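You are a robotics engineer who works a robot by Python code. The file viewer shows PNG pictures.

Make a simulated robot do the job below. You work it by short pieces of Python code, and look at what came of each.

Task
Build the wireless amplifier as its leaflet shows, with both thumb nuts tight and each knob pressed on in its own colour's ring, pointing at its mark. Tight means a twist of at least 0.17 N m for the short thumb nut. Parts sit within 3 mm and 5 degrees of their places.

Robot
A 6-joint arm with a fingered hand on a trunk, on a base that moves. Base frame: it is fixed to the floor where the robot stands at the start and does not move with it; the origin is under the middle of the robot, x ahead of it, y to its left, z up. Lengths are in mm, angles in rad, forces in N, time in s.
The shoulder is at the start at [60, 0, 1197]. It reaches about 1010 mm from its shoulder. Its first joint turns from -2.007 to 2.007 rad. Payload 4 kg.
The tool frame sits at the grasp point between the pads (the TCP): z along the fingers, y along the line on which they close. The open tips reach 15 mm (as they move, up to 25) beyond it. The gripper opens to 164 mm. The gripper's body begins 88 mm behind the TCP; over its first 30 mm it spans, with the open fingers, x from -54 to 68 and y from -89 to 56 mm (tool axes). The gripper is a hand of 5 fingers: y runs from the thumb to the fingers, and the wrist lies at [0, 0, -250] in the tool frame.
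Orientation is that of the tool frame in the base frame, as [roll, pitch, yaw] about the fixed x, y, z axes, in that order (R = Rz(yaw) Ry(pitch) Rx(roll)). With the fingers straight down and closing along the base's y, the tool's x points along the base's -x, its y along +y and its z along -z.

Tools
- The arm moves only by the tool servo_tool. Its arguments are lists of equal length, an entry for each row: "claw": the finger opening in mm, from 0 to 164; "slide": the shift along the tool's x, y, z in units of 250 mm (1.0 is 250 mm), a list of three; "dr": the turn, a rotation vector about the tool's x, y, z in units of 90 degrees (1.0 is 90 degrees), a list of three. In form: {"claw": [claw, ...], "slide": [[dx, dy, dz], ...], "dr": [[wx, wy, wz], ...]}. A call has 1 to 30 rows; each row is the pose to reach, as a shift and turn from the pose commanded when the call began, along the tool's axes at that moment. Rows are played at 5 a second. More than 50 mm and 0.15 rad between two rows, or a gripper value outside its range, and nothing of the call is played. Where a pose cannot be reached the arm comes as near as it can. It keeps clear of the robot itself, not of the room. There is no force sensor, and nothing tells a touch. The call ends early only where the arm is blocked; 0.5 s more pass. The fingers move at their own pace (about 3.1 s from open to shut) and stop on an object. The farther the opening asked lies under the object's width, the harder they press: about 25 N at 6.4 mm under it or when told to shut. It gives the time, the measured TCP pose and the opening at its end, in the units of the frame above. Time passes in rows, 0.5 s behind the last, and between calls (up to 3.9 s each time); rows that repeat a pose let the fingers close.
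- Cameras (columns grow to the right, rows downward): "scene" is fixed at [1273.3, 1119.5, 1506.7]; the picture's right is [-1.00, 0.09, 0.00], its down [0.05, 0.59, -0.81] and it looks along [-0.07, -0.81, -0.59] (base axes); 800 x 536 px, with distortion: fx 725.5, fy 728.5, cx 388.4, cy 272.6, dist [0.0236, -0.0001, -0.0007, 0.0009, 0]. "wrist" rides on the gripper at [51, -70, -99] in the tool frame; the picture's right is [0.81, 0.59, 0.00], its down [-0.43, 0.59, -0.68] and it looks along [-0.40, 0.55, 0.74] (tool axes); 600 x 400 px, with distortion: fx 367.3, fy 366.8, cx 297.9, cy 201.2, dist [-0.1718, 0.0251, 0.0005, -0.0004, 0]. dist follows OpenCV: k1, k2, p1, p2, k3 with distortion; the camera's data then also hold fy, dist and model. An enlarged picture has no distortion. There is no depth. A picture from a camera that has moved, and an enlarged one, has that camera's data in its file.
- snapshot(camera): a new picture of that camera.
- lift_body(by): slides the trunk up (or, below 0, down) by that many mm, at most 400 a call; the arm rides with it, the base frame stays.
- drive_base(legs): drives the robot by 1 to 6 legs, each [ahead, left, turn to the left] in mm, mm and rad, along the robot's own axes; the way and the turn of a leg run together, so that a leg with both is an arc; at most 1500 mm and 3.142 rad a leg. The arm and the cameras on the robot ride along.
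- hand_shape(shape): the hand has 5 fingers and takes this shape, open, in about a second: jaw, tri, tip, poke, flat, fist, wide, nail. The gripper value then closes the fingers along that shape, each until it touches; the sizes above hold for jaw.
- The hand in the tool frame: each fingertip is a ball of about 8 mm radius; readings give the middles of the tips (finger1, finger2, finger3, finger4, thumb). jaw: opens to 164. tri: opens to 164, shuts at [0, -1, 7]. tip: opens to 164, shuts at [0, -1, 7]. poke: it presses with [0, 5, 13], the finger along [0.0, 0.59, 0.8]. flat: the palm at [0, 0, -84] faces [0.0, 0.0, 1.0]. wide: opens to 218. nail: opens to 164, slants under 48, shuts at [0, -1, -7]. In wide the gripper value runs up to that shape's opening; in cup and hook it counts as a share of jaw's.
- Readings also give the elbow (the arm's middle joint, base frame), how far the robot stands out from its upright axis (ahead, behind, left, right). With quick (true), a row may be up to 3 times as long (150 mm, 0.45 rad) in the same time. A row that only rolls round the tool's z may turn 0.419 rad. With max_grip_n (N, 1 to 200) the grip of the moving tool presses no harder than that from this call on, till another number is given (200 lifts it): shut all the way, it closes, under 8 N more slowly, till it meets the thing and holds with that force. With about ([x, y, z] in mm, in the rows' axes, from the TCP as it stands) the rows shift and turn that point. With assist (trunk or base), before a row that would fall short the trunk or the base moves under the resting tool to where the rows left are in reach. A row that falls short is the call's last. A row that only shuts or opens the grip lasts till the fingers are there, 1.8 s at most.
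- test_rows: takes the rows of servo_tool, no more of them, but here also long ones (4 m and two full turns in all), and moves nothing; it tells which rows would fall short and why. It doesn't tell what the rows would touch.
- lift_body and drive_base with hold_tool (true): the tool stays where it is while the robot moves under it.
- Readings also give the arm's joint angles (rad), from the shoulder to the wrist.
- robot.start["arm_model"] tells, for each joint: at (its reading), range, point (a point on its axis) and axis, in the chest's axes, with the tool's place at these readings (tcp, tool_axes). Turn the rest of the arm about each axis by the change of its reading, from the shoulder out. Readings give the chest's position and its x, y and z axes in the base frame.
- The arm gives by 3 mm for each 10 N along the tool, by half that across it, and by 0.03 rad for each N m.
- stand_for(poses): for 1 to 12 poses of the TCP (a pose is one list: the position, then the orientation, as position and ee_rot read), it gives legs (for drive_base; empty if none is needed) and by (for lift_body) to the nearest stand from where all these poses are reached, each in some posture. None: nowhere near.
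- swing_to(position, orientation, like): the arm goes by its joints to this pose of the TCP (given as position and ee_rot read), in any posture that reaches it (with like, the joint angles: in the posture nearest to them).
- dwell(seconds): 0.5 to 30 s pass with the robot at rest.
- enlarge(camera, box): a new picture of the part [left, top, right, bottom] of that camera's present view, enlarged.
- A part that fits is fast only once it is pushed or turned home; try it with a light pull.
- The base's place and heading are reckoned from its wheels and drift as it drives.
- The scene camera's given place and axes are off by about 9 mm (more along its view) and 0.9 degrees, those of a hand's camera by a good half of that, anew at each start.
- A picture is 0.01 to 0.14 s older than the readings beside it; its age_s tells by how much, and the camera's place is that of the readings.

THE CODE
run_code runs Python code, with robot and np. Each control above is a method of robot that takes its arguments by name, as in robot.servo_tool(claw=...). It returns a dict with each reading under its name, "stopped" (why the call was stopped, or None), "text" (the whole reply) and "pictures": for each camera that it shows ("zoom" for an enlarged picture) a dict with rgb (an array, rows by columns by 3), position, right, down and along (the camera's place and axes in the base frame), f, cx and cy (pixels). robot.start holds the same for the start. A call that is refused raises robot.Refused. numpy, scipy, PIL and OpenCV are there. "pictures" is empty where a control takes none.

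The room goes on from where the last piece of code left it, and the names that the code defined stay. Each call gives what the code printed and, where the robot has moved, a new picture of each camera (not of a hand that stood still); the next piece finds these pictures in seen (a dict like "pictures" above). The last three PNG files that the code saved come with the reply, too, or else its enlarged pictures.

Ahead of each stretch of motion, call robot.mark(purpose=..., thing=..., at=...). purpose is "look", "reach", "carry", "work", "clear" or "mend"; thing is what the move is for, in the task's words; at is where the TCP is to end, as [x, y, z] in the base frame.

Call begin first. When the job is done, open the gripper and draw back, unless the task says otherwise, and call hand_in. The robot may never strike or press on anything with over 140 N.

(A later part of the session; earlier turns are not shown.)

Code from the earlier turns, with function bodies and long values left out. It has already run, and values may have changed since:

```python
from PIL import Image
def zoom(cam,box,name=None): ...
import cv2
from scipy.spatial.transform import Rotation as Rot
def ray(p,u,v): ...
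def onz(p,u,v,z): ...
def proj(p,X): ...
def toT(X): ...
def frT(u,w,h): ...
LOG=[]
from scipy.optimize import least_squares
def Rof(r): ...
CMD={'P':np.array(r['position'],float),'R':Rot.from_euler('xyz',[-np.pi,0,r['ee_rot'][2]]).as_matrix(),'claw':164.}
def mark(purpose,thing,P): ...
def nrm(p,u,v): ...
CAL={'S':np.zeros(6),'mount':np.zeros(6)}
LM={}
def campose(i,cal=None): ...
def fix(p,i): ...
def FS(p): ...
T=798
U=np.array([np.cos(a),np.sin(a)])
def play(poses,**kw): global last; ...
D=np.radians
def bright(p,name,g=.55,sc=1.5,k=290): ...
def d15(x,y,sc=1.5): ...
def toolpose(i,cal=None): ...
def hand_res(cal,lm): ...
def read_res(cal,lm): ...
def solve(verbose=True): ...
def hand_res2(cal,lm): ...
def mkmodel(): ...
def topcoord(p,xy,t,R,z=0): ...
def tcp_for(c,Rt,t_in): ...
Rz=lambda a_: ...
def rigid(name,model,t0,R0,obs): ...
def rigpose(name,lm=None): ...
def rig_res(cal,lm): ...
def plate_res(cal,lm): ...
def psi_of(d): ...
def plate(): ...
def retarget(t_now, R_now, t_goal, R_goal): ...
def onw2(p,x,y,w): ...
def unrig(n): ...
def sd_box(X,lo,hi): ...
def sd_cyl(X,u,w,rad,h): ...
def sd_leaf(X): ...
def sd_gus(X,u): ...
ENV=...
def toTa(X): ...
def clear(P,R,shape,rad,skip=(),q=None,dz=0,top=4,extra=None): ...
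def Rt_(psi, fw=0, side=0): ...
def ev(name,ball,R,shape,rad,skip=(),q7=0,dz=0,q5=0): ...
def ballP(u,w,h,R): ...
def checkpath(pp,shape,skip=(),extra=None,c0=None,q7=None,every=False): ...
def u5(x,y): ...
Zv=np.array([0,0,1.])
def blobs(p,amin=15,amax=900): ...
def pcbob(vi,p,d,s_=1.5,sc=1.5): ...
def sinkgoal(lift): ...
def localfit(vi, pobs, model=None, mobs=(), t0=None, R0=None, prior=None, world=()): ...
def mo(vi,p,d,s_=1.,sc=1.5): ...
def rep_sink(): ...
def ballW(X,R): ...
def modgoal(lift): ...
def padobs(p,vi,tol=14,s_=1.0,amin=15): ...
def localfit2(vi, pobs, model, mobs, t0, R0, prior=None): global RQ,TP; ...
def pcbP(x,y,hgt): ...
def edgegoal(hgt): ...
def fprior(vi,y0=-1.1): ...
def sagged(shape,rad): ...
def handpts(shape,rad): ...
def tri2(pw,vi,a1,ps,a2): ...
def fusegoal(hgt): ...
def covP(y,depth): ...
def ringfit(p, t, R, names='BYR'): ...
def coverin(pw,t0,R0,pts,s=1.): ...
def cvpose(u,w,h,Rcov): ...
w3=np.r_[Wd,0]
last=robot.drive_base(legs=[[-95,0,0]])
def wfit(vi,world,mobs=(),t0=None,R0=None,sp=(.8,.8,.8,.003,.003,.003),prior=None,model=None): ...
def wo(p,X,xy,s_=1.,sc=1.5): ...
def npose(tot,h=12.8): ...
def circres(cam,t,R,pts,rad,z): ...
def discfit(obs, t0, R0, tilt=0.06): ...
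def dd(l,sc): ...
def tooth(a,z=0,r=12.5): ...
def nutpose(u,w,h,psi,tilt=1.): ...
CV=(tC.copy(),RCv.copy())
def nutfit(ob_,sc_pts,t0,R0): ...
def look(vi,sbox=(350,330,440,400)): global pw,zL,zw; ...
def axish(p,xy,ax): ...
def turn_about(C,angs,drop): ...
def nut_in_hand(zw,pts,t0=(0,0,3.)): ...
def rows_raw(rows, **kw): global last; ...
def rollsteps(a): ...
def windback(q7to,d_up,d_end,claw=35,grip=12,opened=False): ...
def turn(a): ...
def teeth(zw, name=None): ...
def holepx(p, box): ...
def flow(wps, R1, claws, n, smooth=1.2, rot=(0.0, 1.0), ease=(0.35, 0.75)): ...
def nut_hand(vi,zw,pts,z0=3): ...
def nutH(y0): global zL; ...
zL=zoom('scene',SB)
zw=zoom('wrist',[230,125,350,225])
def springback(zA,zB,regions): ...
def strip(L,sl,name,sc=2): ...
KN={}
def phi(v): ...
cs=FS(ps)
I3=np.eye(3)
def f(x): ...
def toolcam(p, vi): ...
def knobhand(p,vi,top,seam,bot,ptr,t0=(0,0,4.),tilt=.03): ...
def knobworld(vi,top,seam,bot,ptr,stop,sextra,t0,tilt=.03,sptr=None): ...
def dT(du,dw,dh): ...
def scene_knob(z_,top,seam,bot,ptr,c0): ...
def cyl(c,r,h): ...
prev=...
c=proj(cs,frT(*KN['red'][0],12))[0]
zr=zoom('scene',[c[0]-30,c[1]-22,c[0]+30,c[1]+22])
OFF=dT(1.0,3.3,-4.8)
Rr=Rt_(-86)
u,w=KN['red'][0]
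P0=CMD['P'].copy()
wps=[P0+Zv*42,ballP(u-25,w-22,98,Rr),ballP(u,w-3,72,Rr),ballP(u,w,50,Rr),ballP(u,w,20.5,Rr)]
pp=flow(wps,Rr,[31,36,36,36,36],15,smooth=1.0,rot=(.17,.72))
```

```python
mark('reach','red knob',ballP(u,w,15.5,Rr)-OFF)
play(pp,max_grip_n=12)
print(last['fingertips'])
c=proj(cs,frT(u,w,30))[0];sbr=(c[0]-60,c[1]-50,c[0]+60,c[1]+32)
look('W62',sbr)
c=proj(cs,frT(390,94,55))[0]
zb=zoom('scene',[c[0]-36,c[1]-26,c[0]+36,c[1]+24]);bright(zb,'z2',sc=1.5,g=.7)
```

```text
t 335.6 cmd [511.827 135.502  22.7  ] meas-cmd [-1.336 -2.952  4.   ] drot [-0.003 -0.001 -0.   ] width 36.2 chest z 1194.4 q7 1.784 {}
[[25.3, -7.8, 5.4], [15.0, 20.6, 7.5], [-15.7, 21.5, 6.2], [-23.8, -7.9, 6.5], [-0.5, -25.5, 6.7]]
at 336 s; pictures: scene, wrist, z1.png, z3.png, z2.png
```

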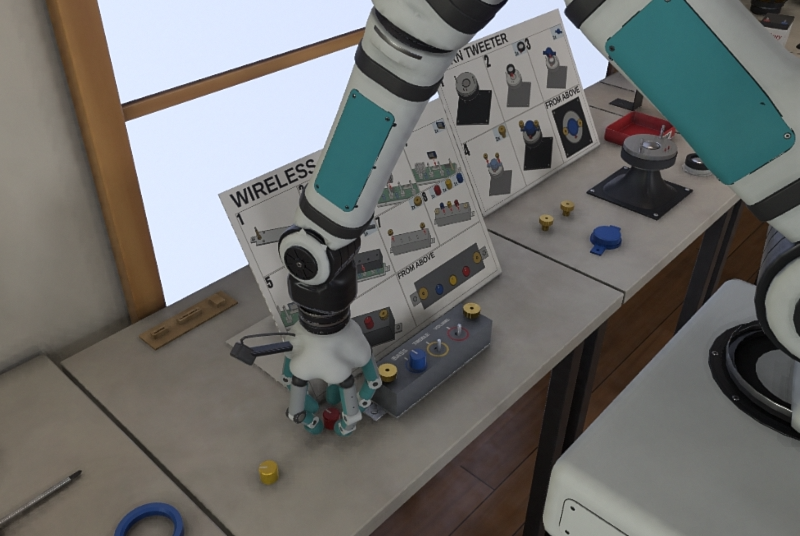

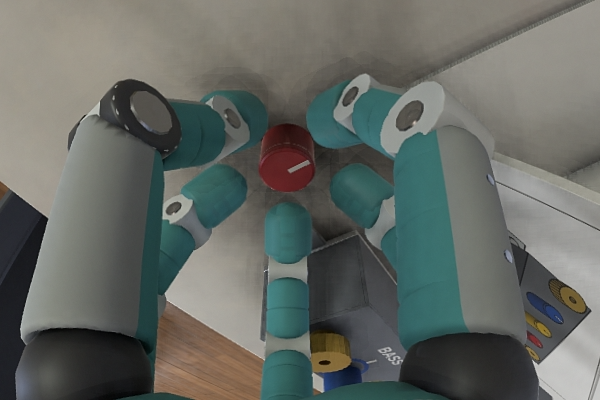

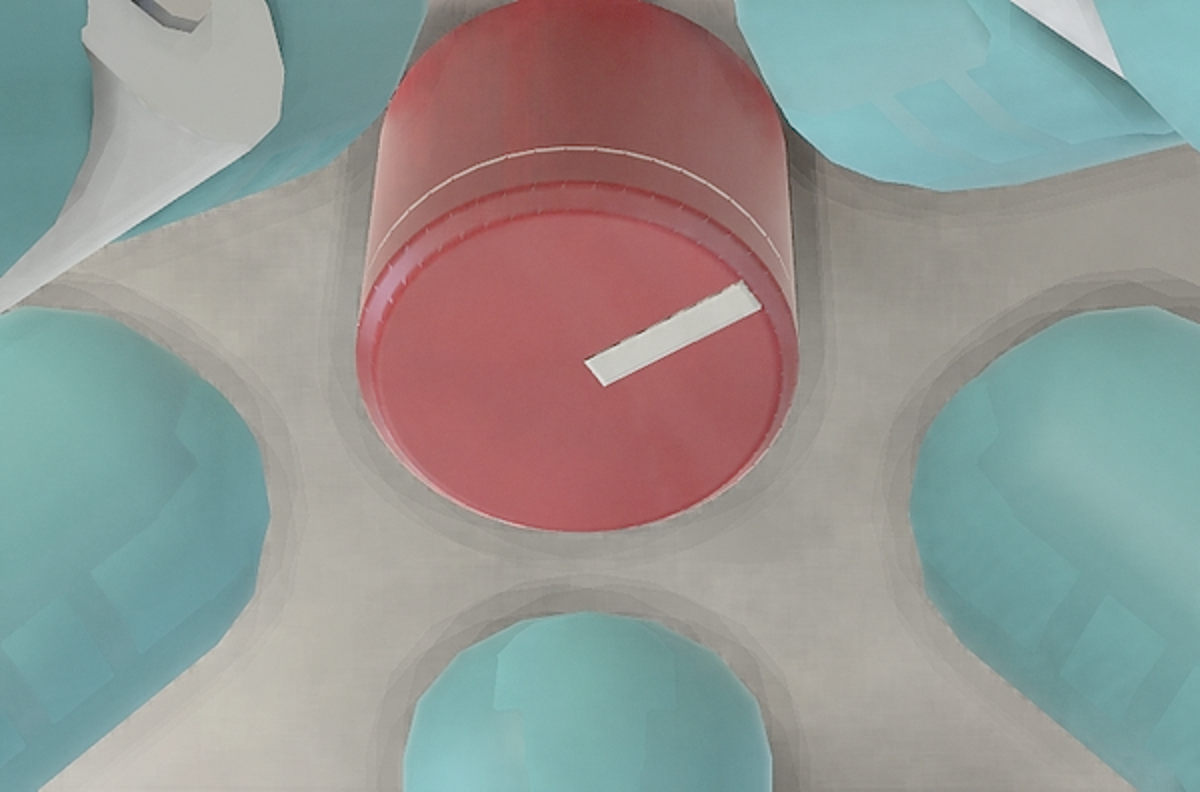

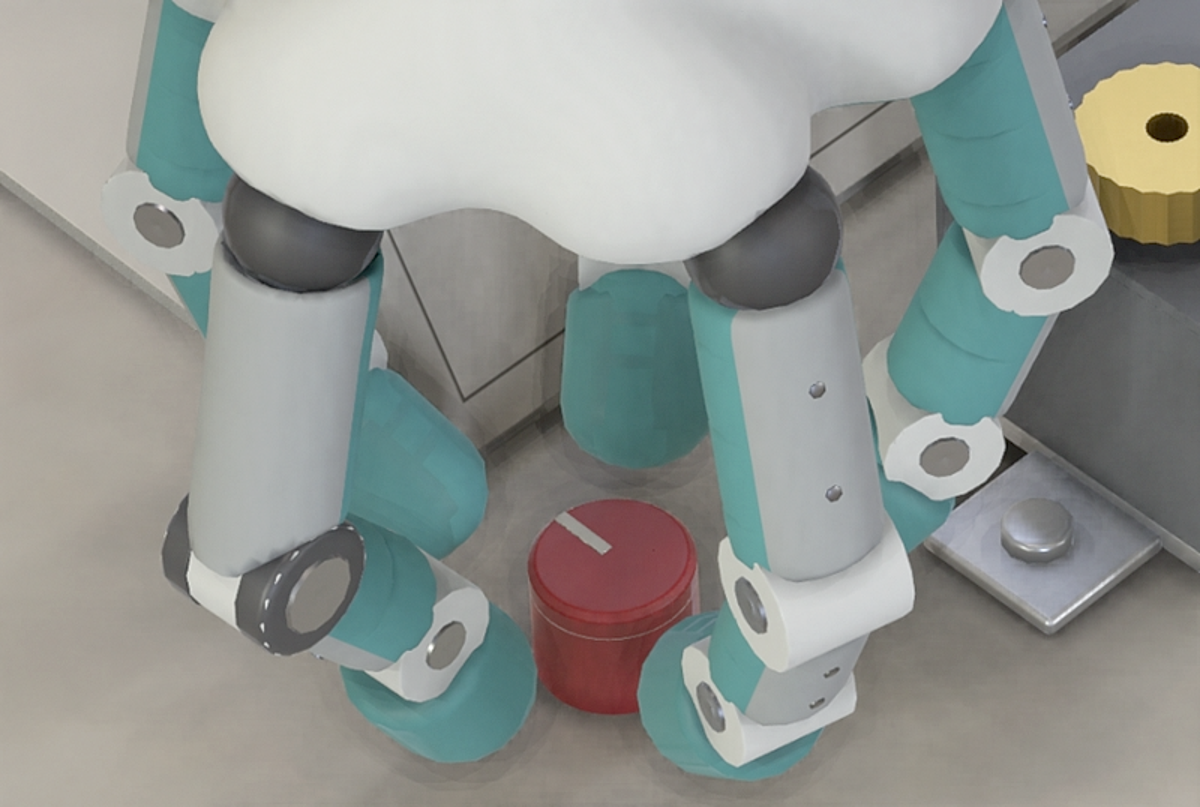

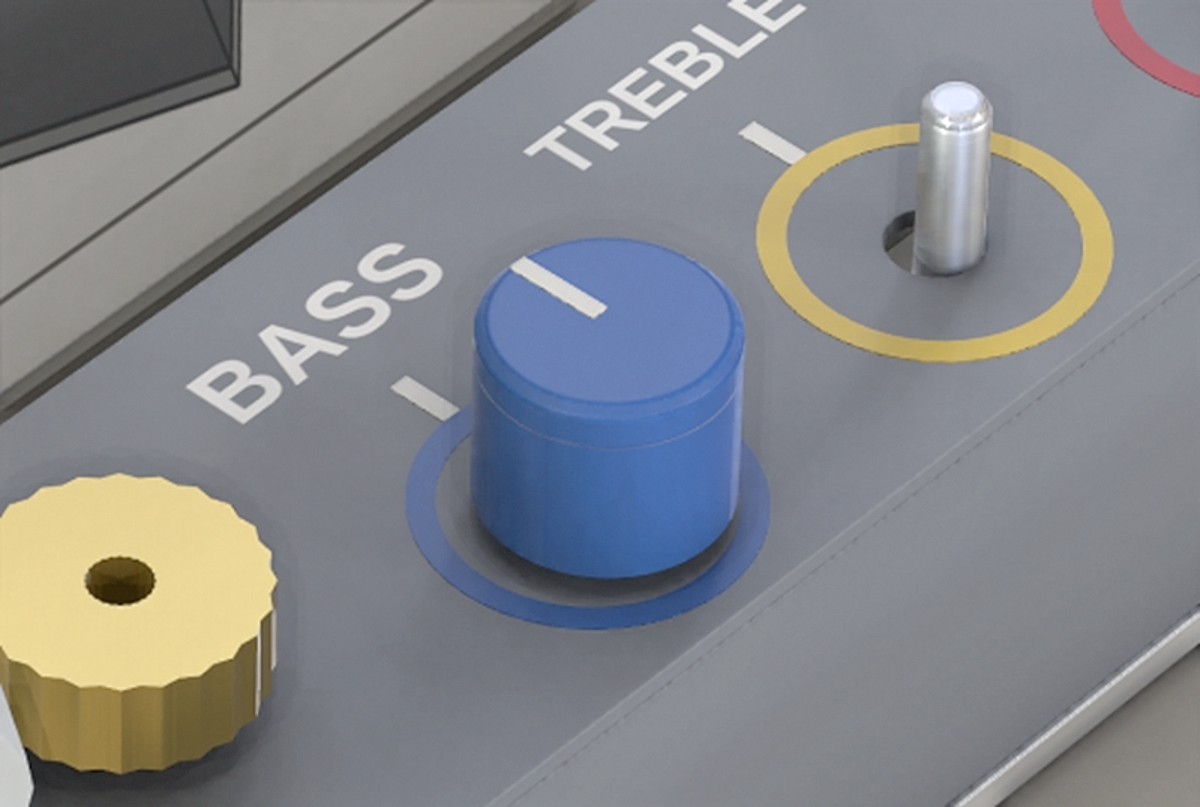

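```python
q=FS(zb);a,b=[onz(q,*d15(*xy),T+66.9) for xy in((599,311),(519,263))];print('blue pointer',phi(b-a),'centre',toT(onz(q,*d15(609,319),T+66.9)))
a,b=[onz(q,*d15(*xy),T+46.9) for xy in((451,415),(400,383))];print('mark',phi(b-a))
print('shY',toT(onz(q,*d15(956,99),T+62.9)))
t,R,v=knobhand(zw,'W62',[(374,372),(402,290),(480,229),(575,210),(670,228),(782,375),(725,483),(580,530),(432,482)],[(380,250),(430,195),(505,157),(577,148),(655,160),(725,197),(775,253)],[(450,35),(520,2),(640,2),(705,35)],[(742,281),(762,308),(604,387),(584,362)],t0=(0,0,8),tilt=.005)
tt,Rt=toolpose('W62');print(toT(tt+Rt@t),phi(Rt@v),toT(tt))
```

```text
blue pointer 88.78366666105326 centre [390.208  93.462  66.9  ]
mark 89.51178623354298
shY [346.417  93.786  62.9  ]
res [ 0.1 -0.7  0.2 -0.8 -0.3 -0.   0.4  0.6  0.2 -0.5  0.7 -0.3 -0.5  0.7  0.6  0.5 -0.5 -0.8  0.   0.3  0.4 -1.3] sd [0.14 0.16 0.3 ] [0.22 0.25]
t [-0.36 -0.13  7.53] tilt [ 0.03 -0.19  0.  ] ptr ang 3.36 4.78 len 9.12 9.92
[509.892 131.886  18.197] 89.34384009409791 [509.82  132.264  25.727]
at 336 s; pictures: none, as the robot has not moved
```

```python
d=CMD['R']@np.array([-.3,-.2,4.2])
rows_raw([(33,d*.6,0),(29,d,0),(0,d,0)],max_grip_n=12)
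look('W63',sbr)
```

```text
t 337.3 stopped None meas-cmd [-1.8 -3.9  4.5] drot [-0.003 -0.001 -0.   ] w 16.0 q7 1.784 r [16.7 17.2 15.7 16.1 15.3] z [7.2 7.4 7.4 6.6 7.2] ang [ 3. -0.  2.  2. -4.]
at 337 s; pictures: scene, wrist, z1.png, z3.png
```

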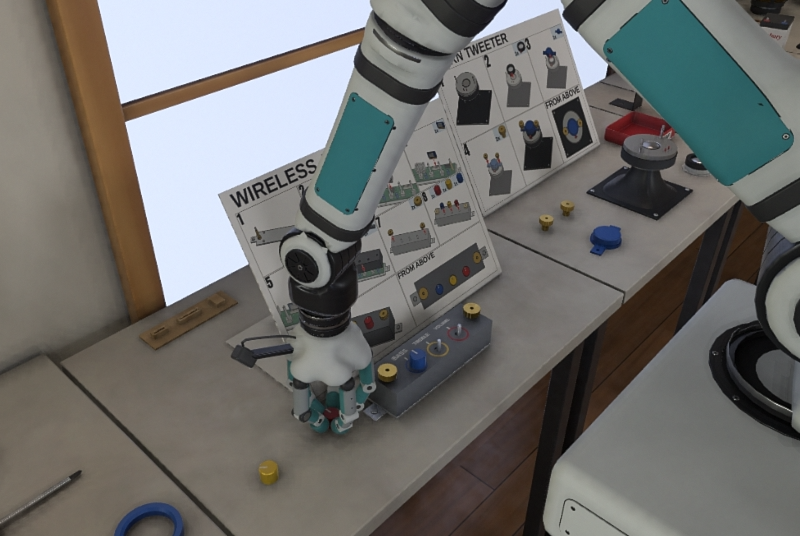

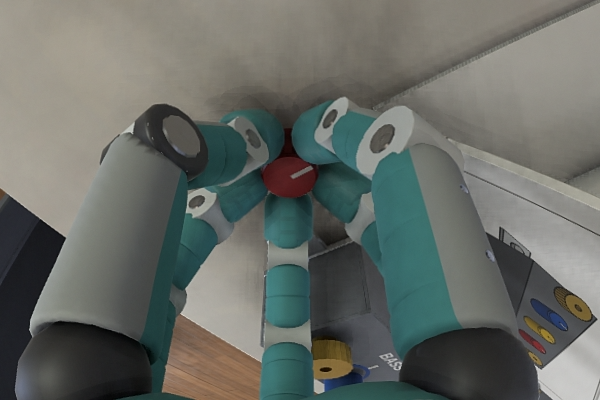

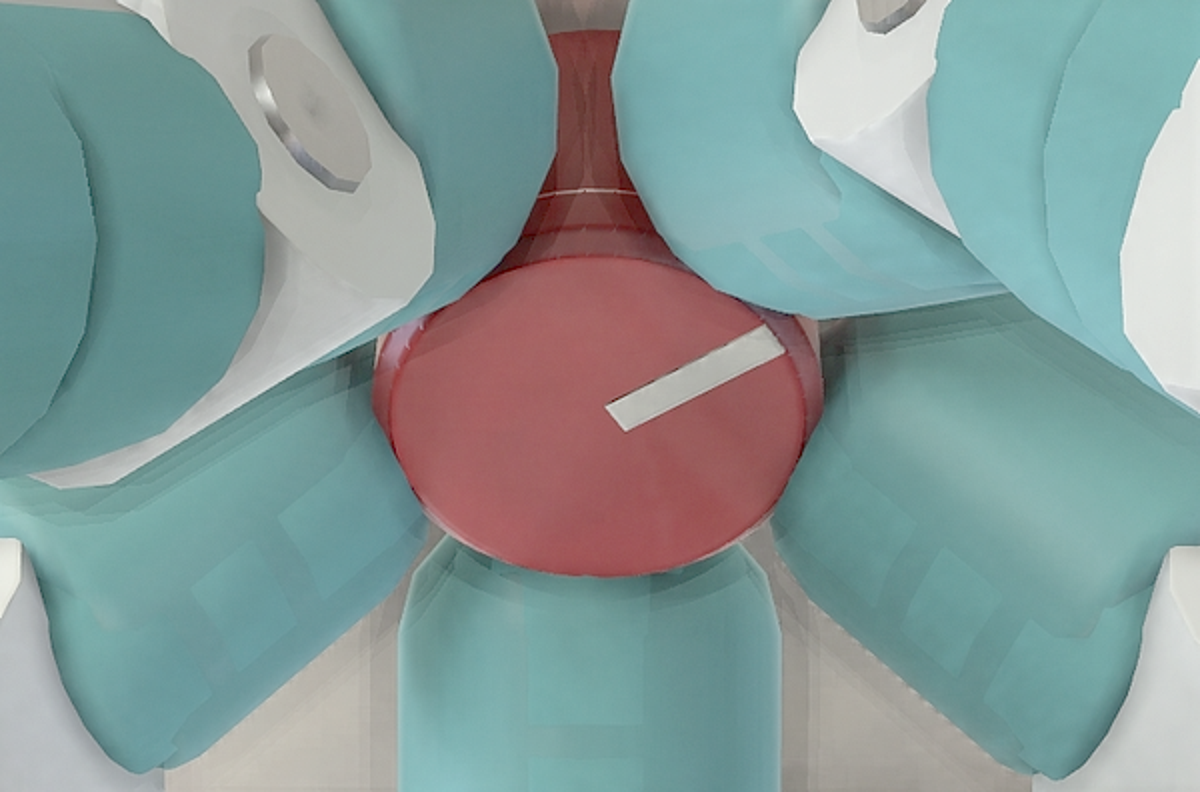

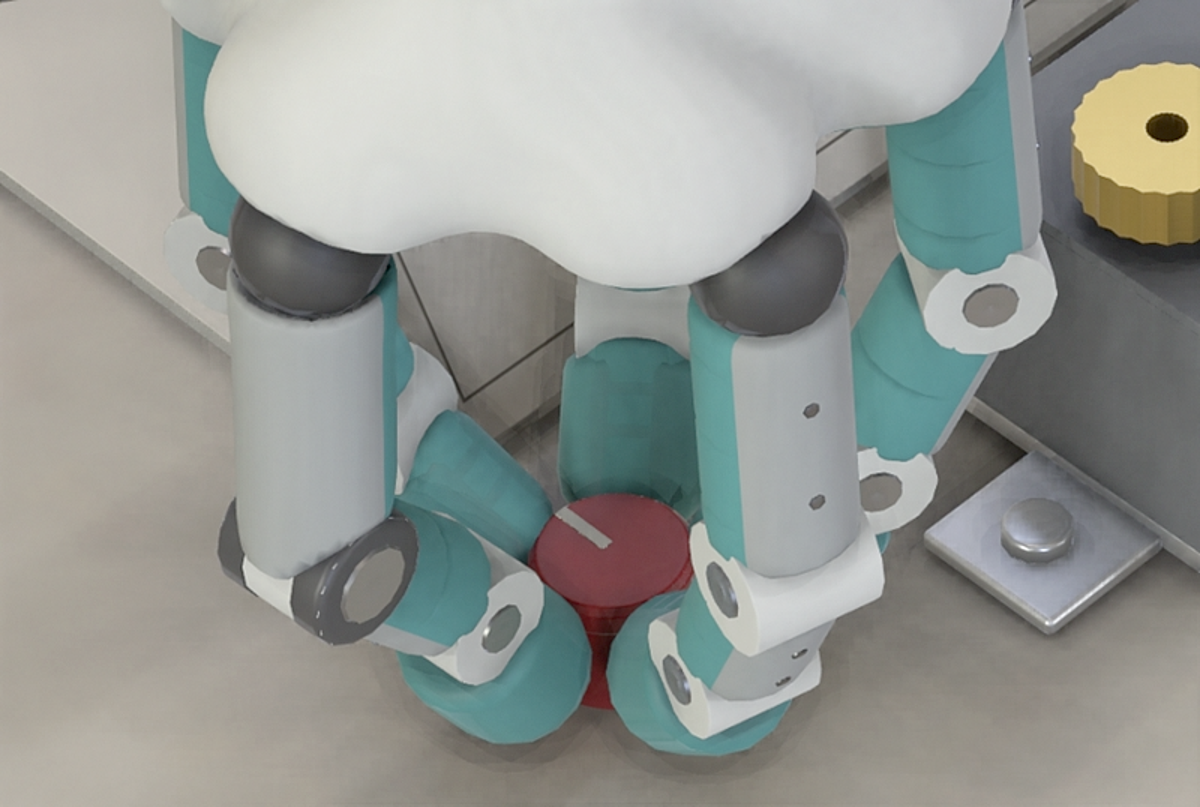

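```python
t,R,v=knobhand(zw,'W63',[(390,415),(420,335),(500,273),(590,256),(680,270),(805,415),(750,532),(600,575),(450,532)],[(548,193),(590,190),(630,193)],[(555,33),(585,30),(615,31)],[(765,324),(785,352),(626,432),(606,407)],t0=(0,0,2.5),tilt=.03)
tt,Rt=toolpose('W63');print(toT(tt+Rt@t),phi(Rt@v),toT(tt))
tni=t+np.array([0,.3,-.8]);Rni=np.eye(3)
sR=np.array([302.3,94.3,62.9])
OFF=dT(1.5,3.6,-4.9)
Pg,Rg=nutpose(sR[0],sR[1],83.6,-86)
P0=CMD['P'].copy()
wps=[P0+Zv*55,ballP(492,116,100,Rg),ballP(340,97,104,Rg),Pg+Zv*20,Pg]
pp=flow(wps,Rg,[0]*5,15,smooth=1.0)
ENV.pop('red')
checkpath([(P,R,17) for P,R,_ in pp],'jaw',skip=('table',),extra=np.array([[0,0,10.,11.]]),c0=17,every=True)
```

```text
res [ 0.2  0.  -0.3 -1.2  0.1 -0.5 -0.7 -0.7  1.5 -2.2  1.3  1.4  0.8  0.2  0.1 -0.1 -0.5] sd [0.18 0.22 0.38] [0.48 0.65]
t [ 0.89 -0.    3.12] tilt [0.3  0.01 0.  ] ptr ang 2.49 3.69 len 8.99 9.89
[511.052 133.267  18.839] 88.41324074598158 [510.997 132.382  21.962]
max step 24.5 0.0
0 [511. 132.  30.] 17 [-0.26  0.73  0.    1.99  0.    0.42  1.77] 0.0 (12.3, 'nut1', '30')
1 [511. 132.  44.] 17 [-0.26  0.7   0.    2.    0.    0.44  1.77] 0.0 (19.4, 'nut1', '31')
2 [510. 131.  65.] 17 [-0.26  0.65  0.    2.02  0.    0.48  1.77] 0.0 (31.0, 'nut1', '31')
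3 [504. 126.  86.] 17 [-0.25  0.58  0.    2.05  0.    0.51  1.76] 0.0 (38.2, 'nut1', '32')
4 [490. 118. 101.] 17 [-0.22  0.53  0.    2.09  0.    0.52  1.74] 0.0 (35.8, 'nut1', '32')
5 [469. 113. 107.] 17 [-0.18  0.5   0.    2.12  0.    0.52  1.7 ] 0.0 (32.0, 'nut1', 'held')
6 [445. 110. 108.] 17 [-0.13  0.48  0.    2.14  0.    0.51  1.64] 0.0 (26.2, 'nut1', 'held')
7 [421. 107. 109.] 17 [-0.07  0.47  0.    2.16  0.    0.51  1.59] 0.0 (26.9, 'nut1', 'held')
8 [397. 104. 110.] 17 [-0.02  0.46  0.    2.18  0.    0.5   1.53] 0.0 (21.6, 'knobB', 'held')
9 [372. 101. 110.] 17 [0.04 0.46 0.   2.19 0.   0.5  1.47] 0.0 (23.3, 'knobB', 'held')
10 [348.  98. 110.] 17 [0.1  0.45 0.   2.19 0.   0.5  1.41] 0.0 (26.3, 'shY', 'held')
11 [324.  96. 108.] 17 [0.16 0.46 0.   2.19 0.   0.49 1.36] 0.0 (29.1, 'shY', 'held')
12 [308.  94. 101.] 17 [0.2  0.48 0.   2.18 0.   0.48 1.32] 0.0 (17.3, 'shR', 'held')
13 [303.  93.  92.] 17 [0.21 0.5  0.   2.18 0.   0.46 1.3 ] 0.0 (8.2, 'shR', 'held')
14 [303.  93.  86.] 17 [0.21 0.52 0.   2.18 0.   0.45 1.3 ] 0.0 (1.9, 'shR', 'held')
rows 15 worst [((1.9, 'shR', 'held'), 14), ((8.2, 'shR', 'held'), 13), ((12.3, 'nut1', '30'), 0)] end q [0.21 0.52 0.   2.18 0.   0.45 1.3 ]
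at 337 s; pictures: none, as the robot has not moved
```

```python
mark('carry','red knob',Pg-OFF-Zv*16.7)
play(pp,max_grip_n=25)
print(last['fingertips'])
c=proj(cs,frT(sR[0],sR[1],66))[0];sbR=(c[0]-45,c[1]-35,c[0]+45,c[1]+31)
look('W64',sbR)
```

```text
t 340.7 cmd [304.034  96.996  81.023] meas-cmd [-1.45  -4.087  4.077] drot [-0.003 -0.001 -0.   ] width 16.5 chest z 1194.5 q7 1.309 {}
[[16.2, -4.9, 6.2], [10.4, 12.7, 6.0], [-8.6, 12.0, 3.7], [-13.1, -3.1, 5.6], [0.3, -13.7, 6.1]]
at 341 s; pictures: scene, wrist, z1.png, z3.png
```

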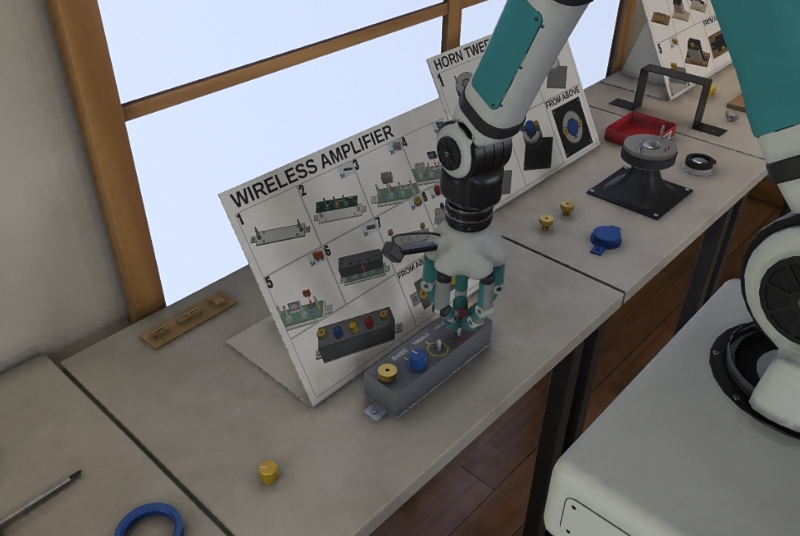

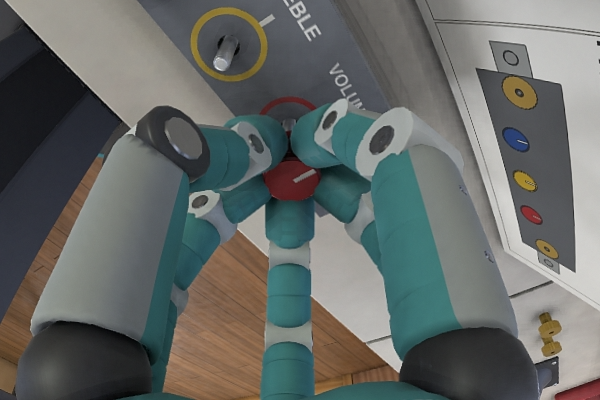

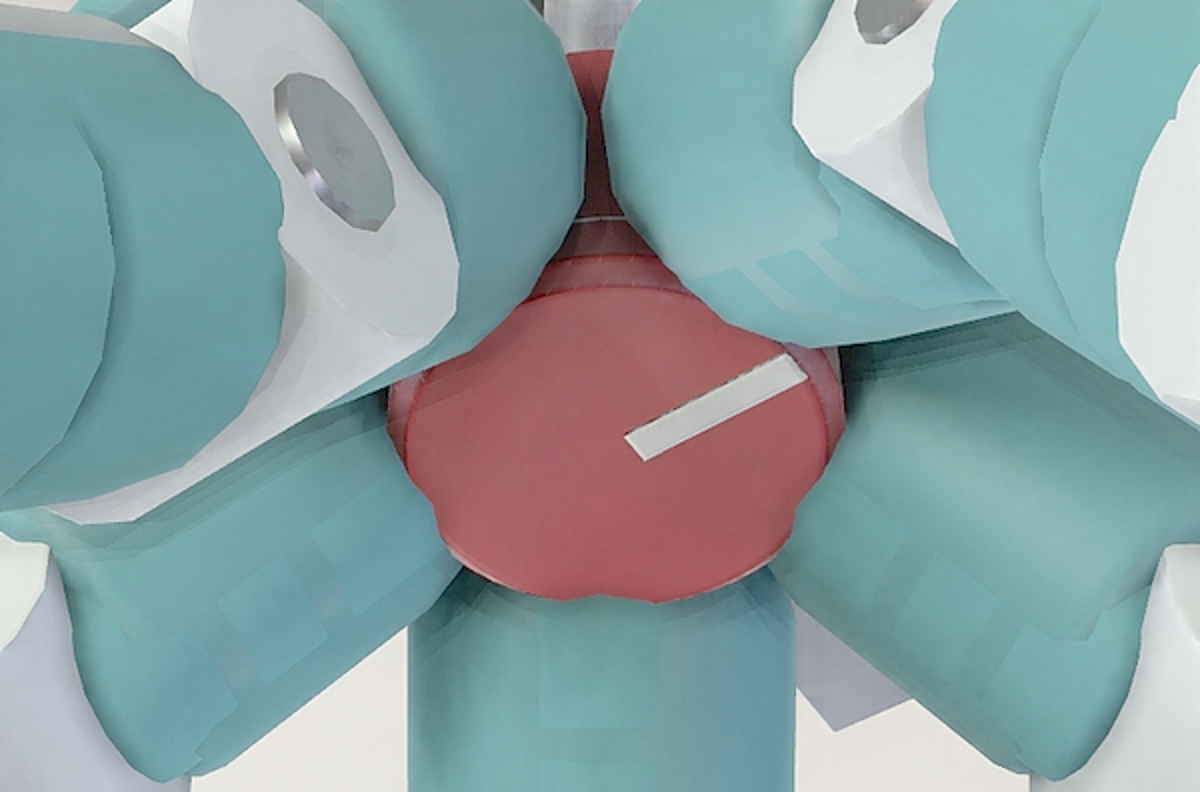

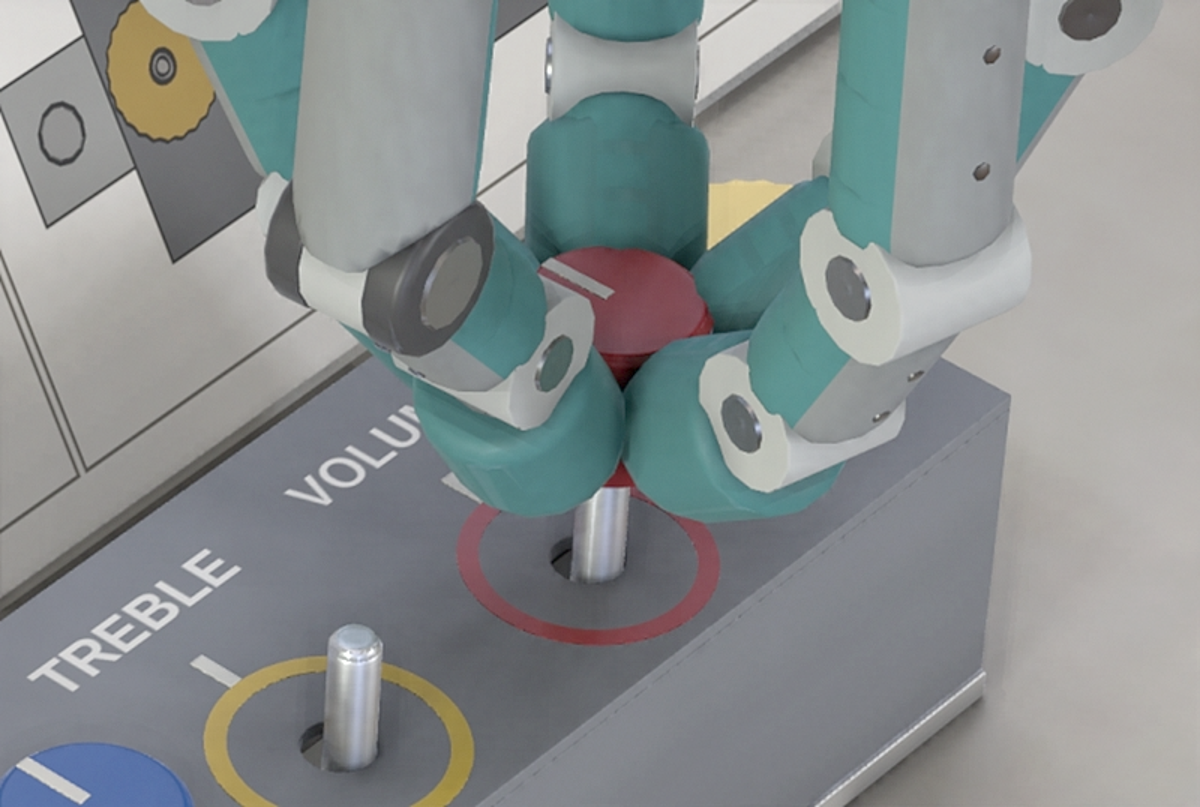

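```python
za=zoom('wrist',[180,0,330,100]);bright(za,'z1',sc=2,g=.7)
zc=zoom('wrist',[250,55,370,135]);bright(zc,'z2',sc=2,g=.7)
LM['shY']=frT(346.4,93.8,62.9);LM['shR']=frT(302.3,94.3,62.9)
for nm,z_ in(('a',za),('c',zc)):
    q=fix(z_,'W64');print(nm,z_['rgb'].shape,{k:((proj(q,LM[k])[0]+.5)*2-.5).round(0).tolist() for k in['E2t','E2b','mYo','Vt','Vb','shY','ringY']})
```

```text
a (396, 600, 3) {'E2t': [1093.0, 319.0], 'E2b': [1014.0, 369.0], 'mYo': [750.0, 179.0], 'Vt': [1208.0, 526.0], 'Vb': [1147.0, 595.0], 'shY': [372.0, 533.0], 'ringY': [428.0, 396.0]}
c (396, 600, 3) {'E2t': [716.0, -183.0], 'E2b': [609.0, -116.0], 'mYo': [251.0, -374.0], 'Vt': [871.0, 96.0], 'Vb': [789.0, 190.0], 'shY': [-260.0, 105.0], 'ringY': [-183.0, -80.0]}
at 341 s; pictures: z1.png, z2.png
```

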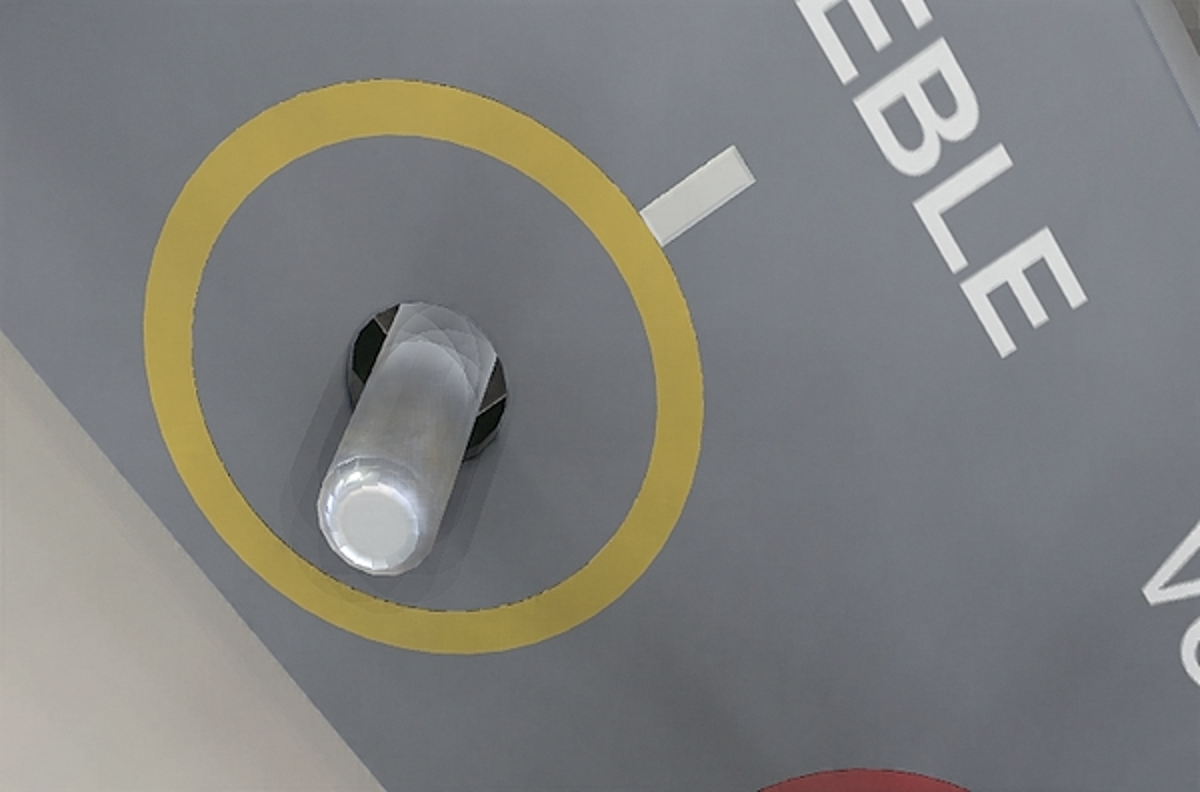

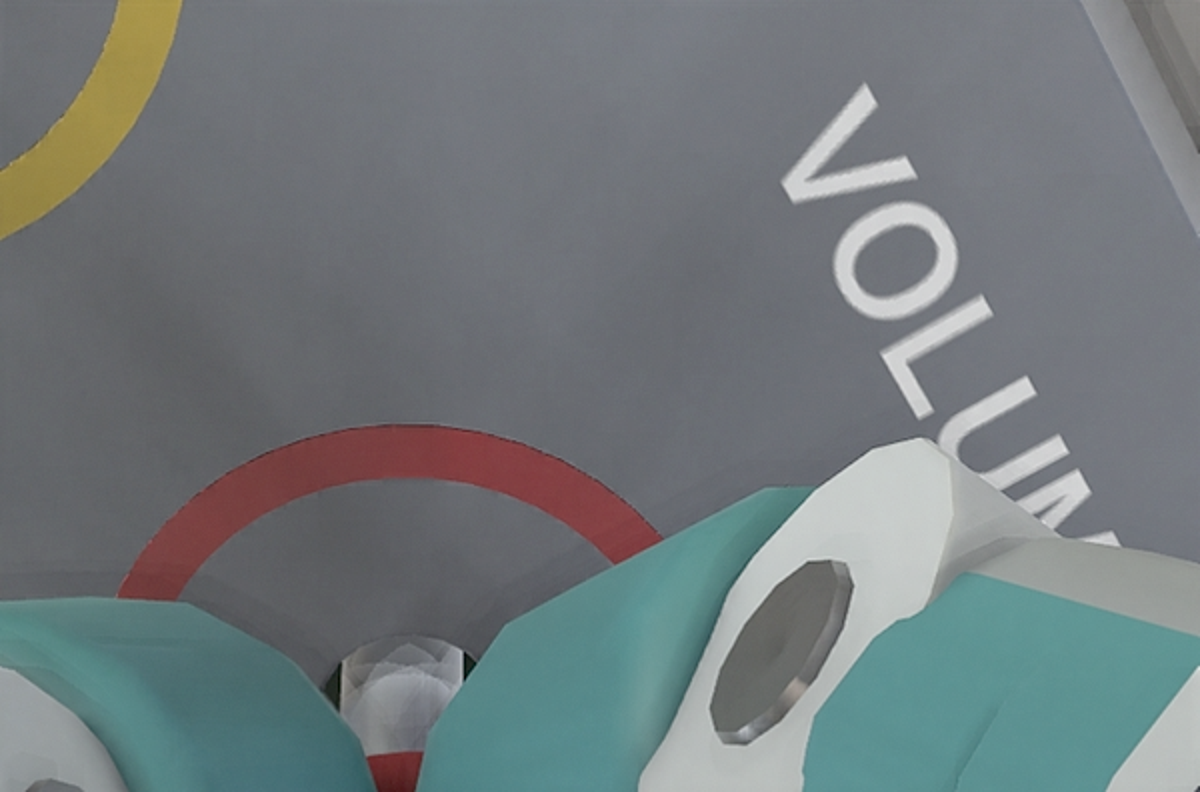

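```python
rf=ringfit(fix(za,'W64'),*CV,'Y')
W=[wo(za,LM['E2t'],(1088,301),1.5,2),wo(za,LM['E2b'],(1003,358),2,2),wo(za,LM['mYo'],(745,163),1,2),wo(za,LM['shY'],(374,525),1,2),
   wo(zc,LM['Vt'],(865,83),1,2),wo(zc,LM['Vb'],(780,182),2,2)]
if 'Y' in rf: W.append((LM['ringY'],nrm(za,*rf['Y']),1/za['f']))
wfit('W64',W,sp=(1.5,1.5,1.5,.004,.004,.005))
t,R,ph=knobworld('W64',[(406,445),(425,382),(540,296),(610,286),(690,297),(828,445),(750,572),(680,598),(520,590),(460,558)],[(578,219),(600,217),(622,219)],[(572,54),(590,51),(608,51)],[(787,353),(807,379),(645,461),(624,435)],
  [(560,256),(618,248),(670,261),(690,331),(655,349),(620,353)],[([(607,487),(625,487)],11,17.8)],frT(302.3,94,84),sptr=[(546,262),(610,295)])
c_=FS(zL);print('shY',toT(onz(c_,*d15(356,636),T+62.9)),'shR pred',(proj(c_,frT(302.3,94.3,50))+.5)*1.5-.5,(proj(c_,frT(302.3,94.3,58))+.5)*1.5-.5,'wrist shR',(proj(fix(zc,'W64'),frT(302.3,94.3,46))+.5)*2-.5)
```

```text
ring Y [0.26 0.5 ] 13.77 1.0
view [-0.089  0.081  0.763] [-2.93   0.658 -1.486] res [ 0.1  2.6  1.8  0.1  0.4  3.  -1.8 -1.  -0.  -0.8  0.8 -1.7 -0.1 -0.1]
res [ 1.2 -1.2 -0.1 -0.1  0.1 -1.3 -2.5  2.   4.9  2.3  0.4  1.   1.6  1.4 -0.   0.6  1.1  0.9  0.6 -1.6 -2.4 -2.6 -0.3  0.8  1.4  1.2] sd [0.06 0.06 0.08] [0.32 0.35]
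top [300.76  95.29  83.27] bottom [301.27  94.63  65.49] lean of the axis (deg, top toward u,w) [-1.65  2.1 ] pointer 90.17 91.93
scene pointer 89.78
tool [301.69  94.01  85.09] in hand [1.21 1.   1.82] [ 2.14 -2.11 -0.  ]
shY [346.238  93.767  62.9  ] shR pred [[598.839 537.575]] [[602.954 483.443]] wrist shR [[395.039 720.201]]
at 341 s; pictures: none, as the robot has not moved
```

```python
def overlay(cam,t,R,name,sc,circles=((10.05,0),(11,1),(11,3.7),(11,17.8)),g=.6,crop=None):
    im=cam['rgb'].astype(float);I=np.clip((im/255)**g*290,0,255).astype(np.uint8);I=cv2.resize(I,None,fx=sc,fy=sc,interpolation=cv2.INTER_CUBIC)
    a=np.linspace(0,2*np.pi,73)
    for rad,z in circles:
        X=t+(np.c_[rad*np.cos(a),rad*np.sin(a),np.full_like(a,z)])@R.T
        for x,y in (proj(cam,X)+.5)*sc-.5: cv2.circle(I,(int(round(x)),int(round(y))),2,(0,255,0),-1)
    if crop: I=I[crop[1]:crop[3],crop[0]:crop[2]]
    Image.fromarray(I).save(name+'.png')
overlay(fix(zw,'W64'),t,R,'z1',3,crop=(500,20,1350,980))
overlay(FS(zL),t,R,'z2',4,crop=(1200,560,2100,1620))
t_,R_,v_=knobhand(zw,'W64',[(406,445),(425,382),(540,296),(610,286),(690,297),(828,445),(750,572),(680,598),(520,590),(460,558)],[(578,219),(600,217),(622,219)],[(572,54),(590,51),(608,51)],[(787,353),(807,379),(645,461),(624,435)],t0=(0,0,2.5),tilt=.06)
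tt,Rt=toolpose('W64');print(toT(tt+Rt@t_),toT(tt+Rt@(t_+R_[:,2]*17.8)))
```

```text
res [ 0.4 -0.1 -0.6 -0.8  0.1 -0.6 -1.4 -0.2  0.8 -1.1 -0.2  1.   1.5  1.4  0.  -0.2  0.1 -0.3] sd [0.15 0.18 0.29] [0.43 0.62]
t [1.82 0.29 0.52] tilt [ 1.35 -0.49  0.  ] ptr ang 2.98 3.77 len 8.97 9.88
[301.52   95.848  84.572] [301.821  95.711  66.775]
at 341 s; pictures: z1.png, z2.png
```

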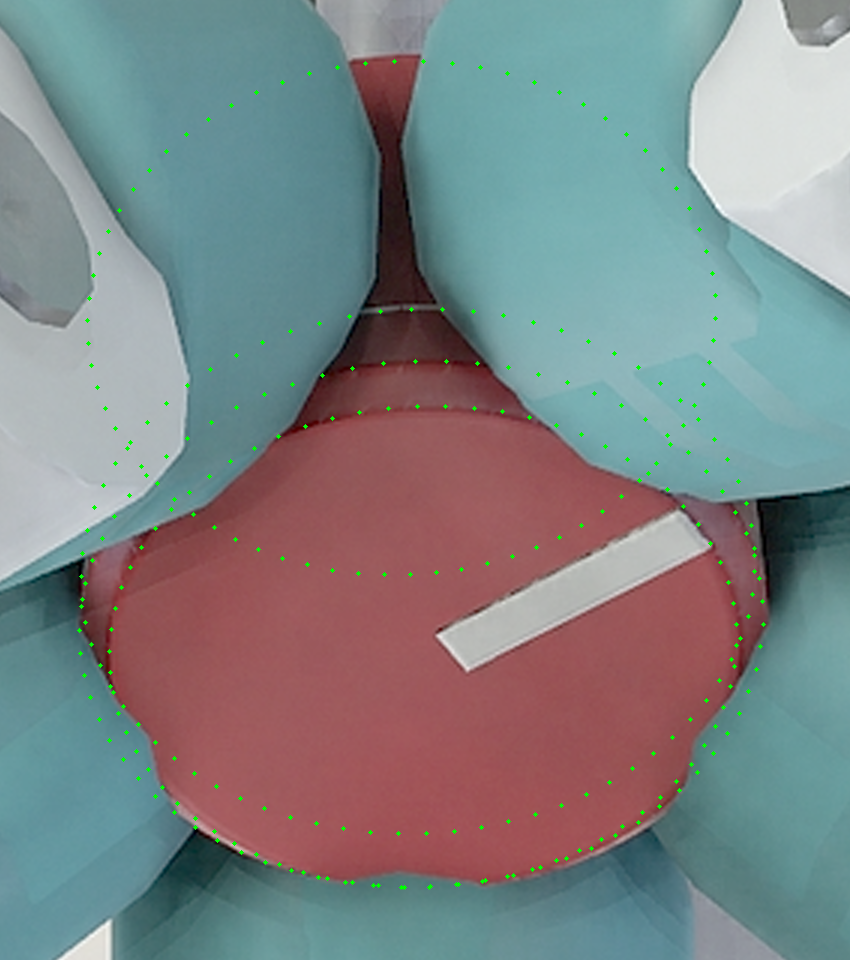

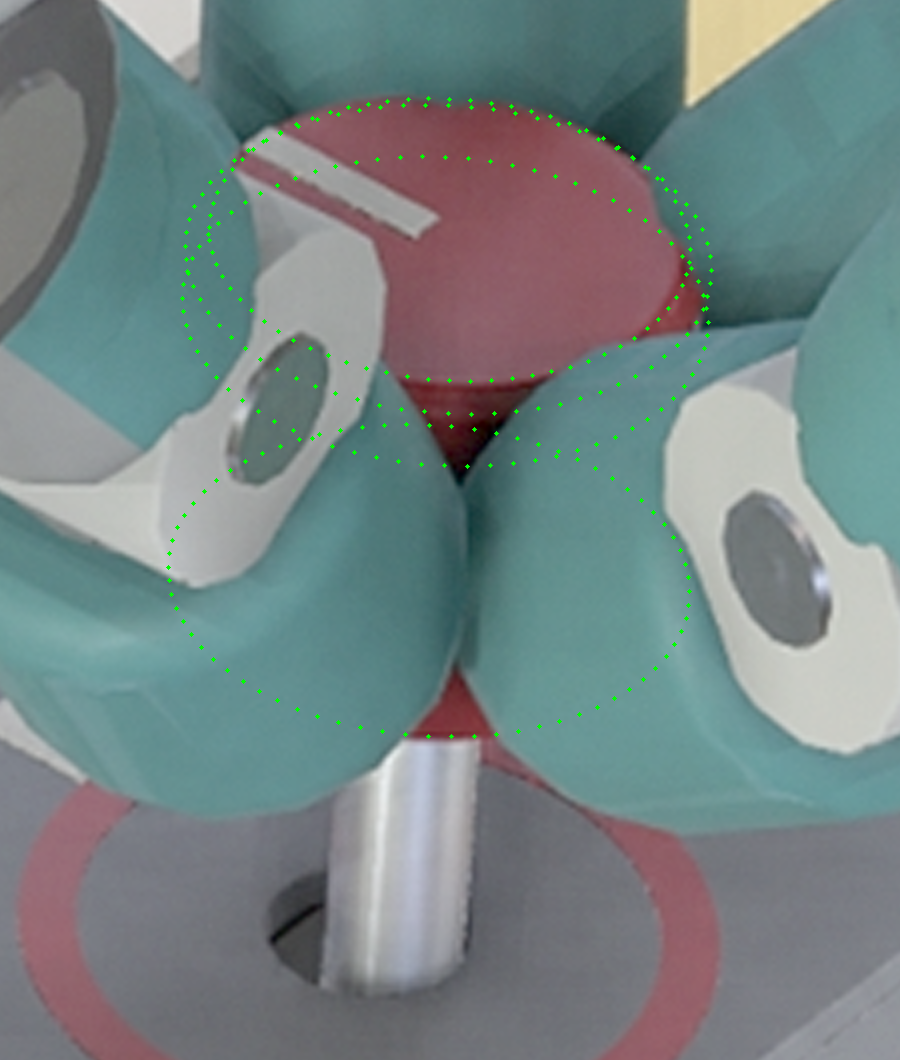

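```python
def joint(vi,W,wc,sc_,wring,wsh,ssh,t0,sh0,tilt=.04):
    # wc: (zoom picture, points, radius, depth, sigma) on the knob in the wrist view; sc_: the same in the scene view
    R0=toolpose(vi)[1];R0=R0@Rot.align_vectors([R0.T@-Zv],[[0,0,1]])[0].as_matrix()
    sp=np.array([1.2,1.2,1.2,.004,.004,.005]);c_=FS(zL)
    def shres(cam,xy,c):
        o,d=ray(cam,*xy);n=np.cross(d,Zv);n/=np.linalg.norm(n);return (frT(c[0],c[1],50)-o)@n
    def f(x):
        CAL[vi]=x[:6];cw=campose(vi);res=[x[:6]/sp,x[9:11]/tilt,(x[11:13]-sh0)/.3]
        for Xw,xy,s_ in W:
            X=cw[1].T@(Xw-cw[0]);res.append((X[:2]/X[2]-xy)/(s_*2))
        R=R0@Rot.from_rotvec([x[9],x[10],0]).as_matrix();t=x[6:9]
        for p,pts,rad,z,s_ in wc: res.append(circres(fix(p,vi),t,R,dd(pts,2),rad,z)/s_)
        for pts,rad,z,s_ in sc_: res.append(circres(c_,t,R,dd(pts,1.5),rad,z)/s_)
        for p,pts,n,rad in wring: res.append(circres(fix(p,vi),LM[n],I3,dd(pts,2),rad,0)/.25)
        res.append([shres(fix(p,vi),d15(*xy,2),x[11:13])/.1 for p,xy in wsh]+[shres(c_,d15(*xy),x[11:13])/.1 for xy in ssh])
        return np.concatenate(res)
    s=least_squares(f,np.r_[CAL.get(vi,np.zeros(6)),t0,0,0,sh0],x_scale=[1,1,1,.002,.002,.002,1,1,1,.02,.02,1,1],loss='soft_l1',f_scale=2.);f(s.x)
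    x=s.x;t=x[6:9];R=R0@Rot.from_rotvec([x[9],x[10],0]).as_matrix();sd=np.sqrt(np.diag(np.linalg.inv(s.jac.T@s.jac)))
    print('res',s.fun.round(1));print('view',x[:3].round(2),(x[3:6]*1000).round(1),'sd',sd[6:9].round(2),np.degrees(sd[9:11]).round(2))
    print('top',toT(t).round(2),'bottom',toT(t+R[:,2]*17.8).round(2),'lean',np.degrees(toT(t-R[:,2])-toT(t))[:2].round(2),'shaft',x[11:13].round(2))
    return t,R,x[11:13]
q=fix(za,'W64');print(circres(q,LM['ringY'],I3,dd([(144,325),(395,79),(704,410),(460,655)],2),15,0),circres(q,LM['ringY'],I3,dd([(191,335),(400,135),(657,405),(455,611)],2),12.5,0))
t,R,sh=joint('W64',W,[(zw,[(406,445),(425,382),(540,296),(610,286),(690,297),(828,445),(750,572),(680,598),(520,590),(460,558)],10.05,0,.1),(zw,[(578,219),(600,217),(622,219)],11,3.7,.1),(zw,[(572,54),(590,51),(608,51)],11,17.8,.1)],
 [([(560,256),(618,248),(670,261),(690,331),(655,349),(620,353),(705,310)],10.05,0,.15),([(607,487),(625,487)],11,17.8,.15)],
 [(zc,[(130,575),(250,460),(400,424),(550,456),(650,525)],'ringR',15),(zc,[(190,585),(290,502),(400,478),(520,503),(610,555)],'ringR',12.5)],[(zc,(402,690))],[(599,537),(603,492)],t,np.array([302.3,94.3]))
```

```text
[0.027 0.055 0.147 0.259] [ 0.057 -0.017  0.072  0.101]
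res [-0.5 -0.3 -0.2 -0.  -0.1 -0.7  0.8 -0.8 -0.5  0.2  0.6  1.3  1.2  0.1  0.2  1.2 -1.7 -0.1  1.4  0.1  1.1 -0.5 -0.5  0.3 -0.1  0.1  0.5 -1.  -2.5 -0.1  2.1
 -0.2 -0.9  0.2  1.5  1.3 -0.3 -0.3  0.4 -0.  -0.3 -0.3  0.4 -1.3 -0.5 -0.4  0.5  0.6  0.8 -0.4  0.3  0.2 -0.2 -0.3 -0.7 -0.2 -0.3 -0.8  0.4  0.2  0.3 -0.4]
view [-0.58 -0.4  -0.27] [-0.1 -0.5 -3.6] sd [0.09 0.16 0.13] [0.28 0.33]
top [301.09  95.53  83.21] bottom [301.63  94.94  65.43] lean [-1.75  1.9 ] shaft [302.15  94.36]
at 341 s; pictures: none, as the robot has not moved
```

```python
def upright(t,R,sh,k=.85,dphi=0.):
    b=t+R[:,2]*17.8
    rv=Rot.align_vectors([-Zv],[R[:,2]])[0].as_rotvec()*k
    sgn=np.sign(np.cross(np.r_[U,0],w3)[2])
    dR=Rot.from_rotvec(Zv*D(dphi)*sgn).as_matrix()@Rot.from_rotvec(rv).as_matrix()
    bg=frT(sh[0],sh[1],toT(b)[2])
    return bg+dR@(CMD['P']-b),dR@CMD['R']
P1,R1=upright(t,R,sh,dphi=-.4)
print(toT(P1)-toT(CMD['P']),np.degrees(Rot.from_matrix(CMD['R'].T@R1).as_rotvec()))
play([(P1-Zv*.6,R1,0),(P1-Zv*2.2,R1,0),(P1-Zv*4.6,R1,0),(P1-Zv*7,R1,0)])
print(last['fingertips'])
look('W65',sbR)
```

```text
[ 0.939 -1.043 -0.016] [-1.591  1.512 -0.4  ]
t 342.0 cmd [304.973  95.953  74.007] meas-cmd [-1.474 -3.272  3.993] drot [ 0.001  0.003 -0.001] width 16.5 chest z 1194.9 q7 1.36 {}
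[[15.1, -4.9, 5.9], [10.4, 12.7, 6.0], [-8.6, 12.0, 3.7], [-13.1, -3.1, 5.6], [0.3, -13.7, 6.1]]
at 342 s; pictures: scene, wrist, z1.png, z3.png
```

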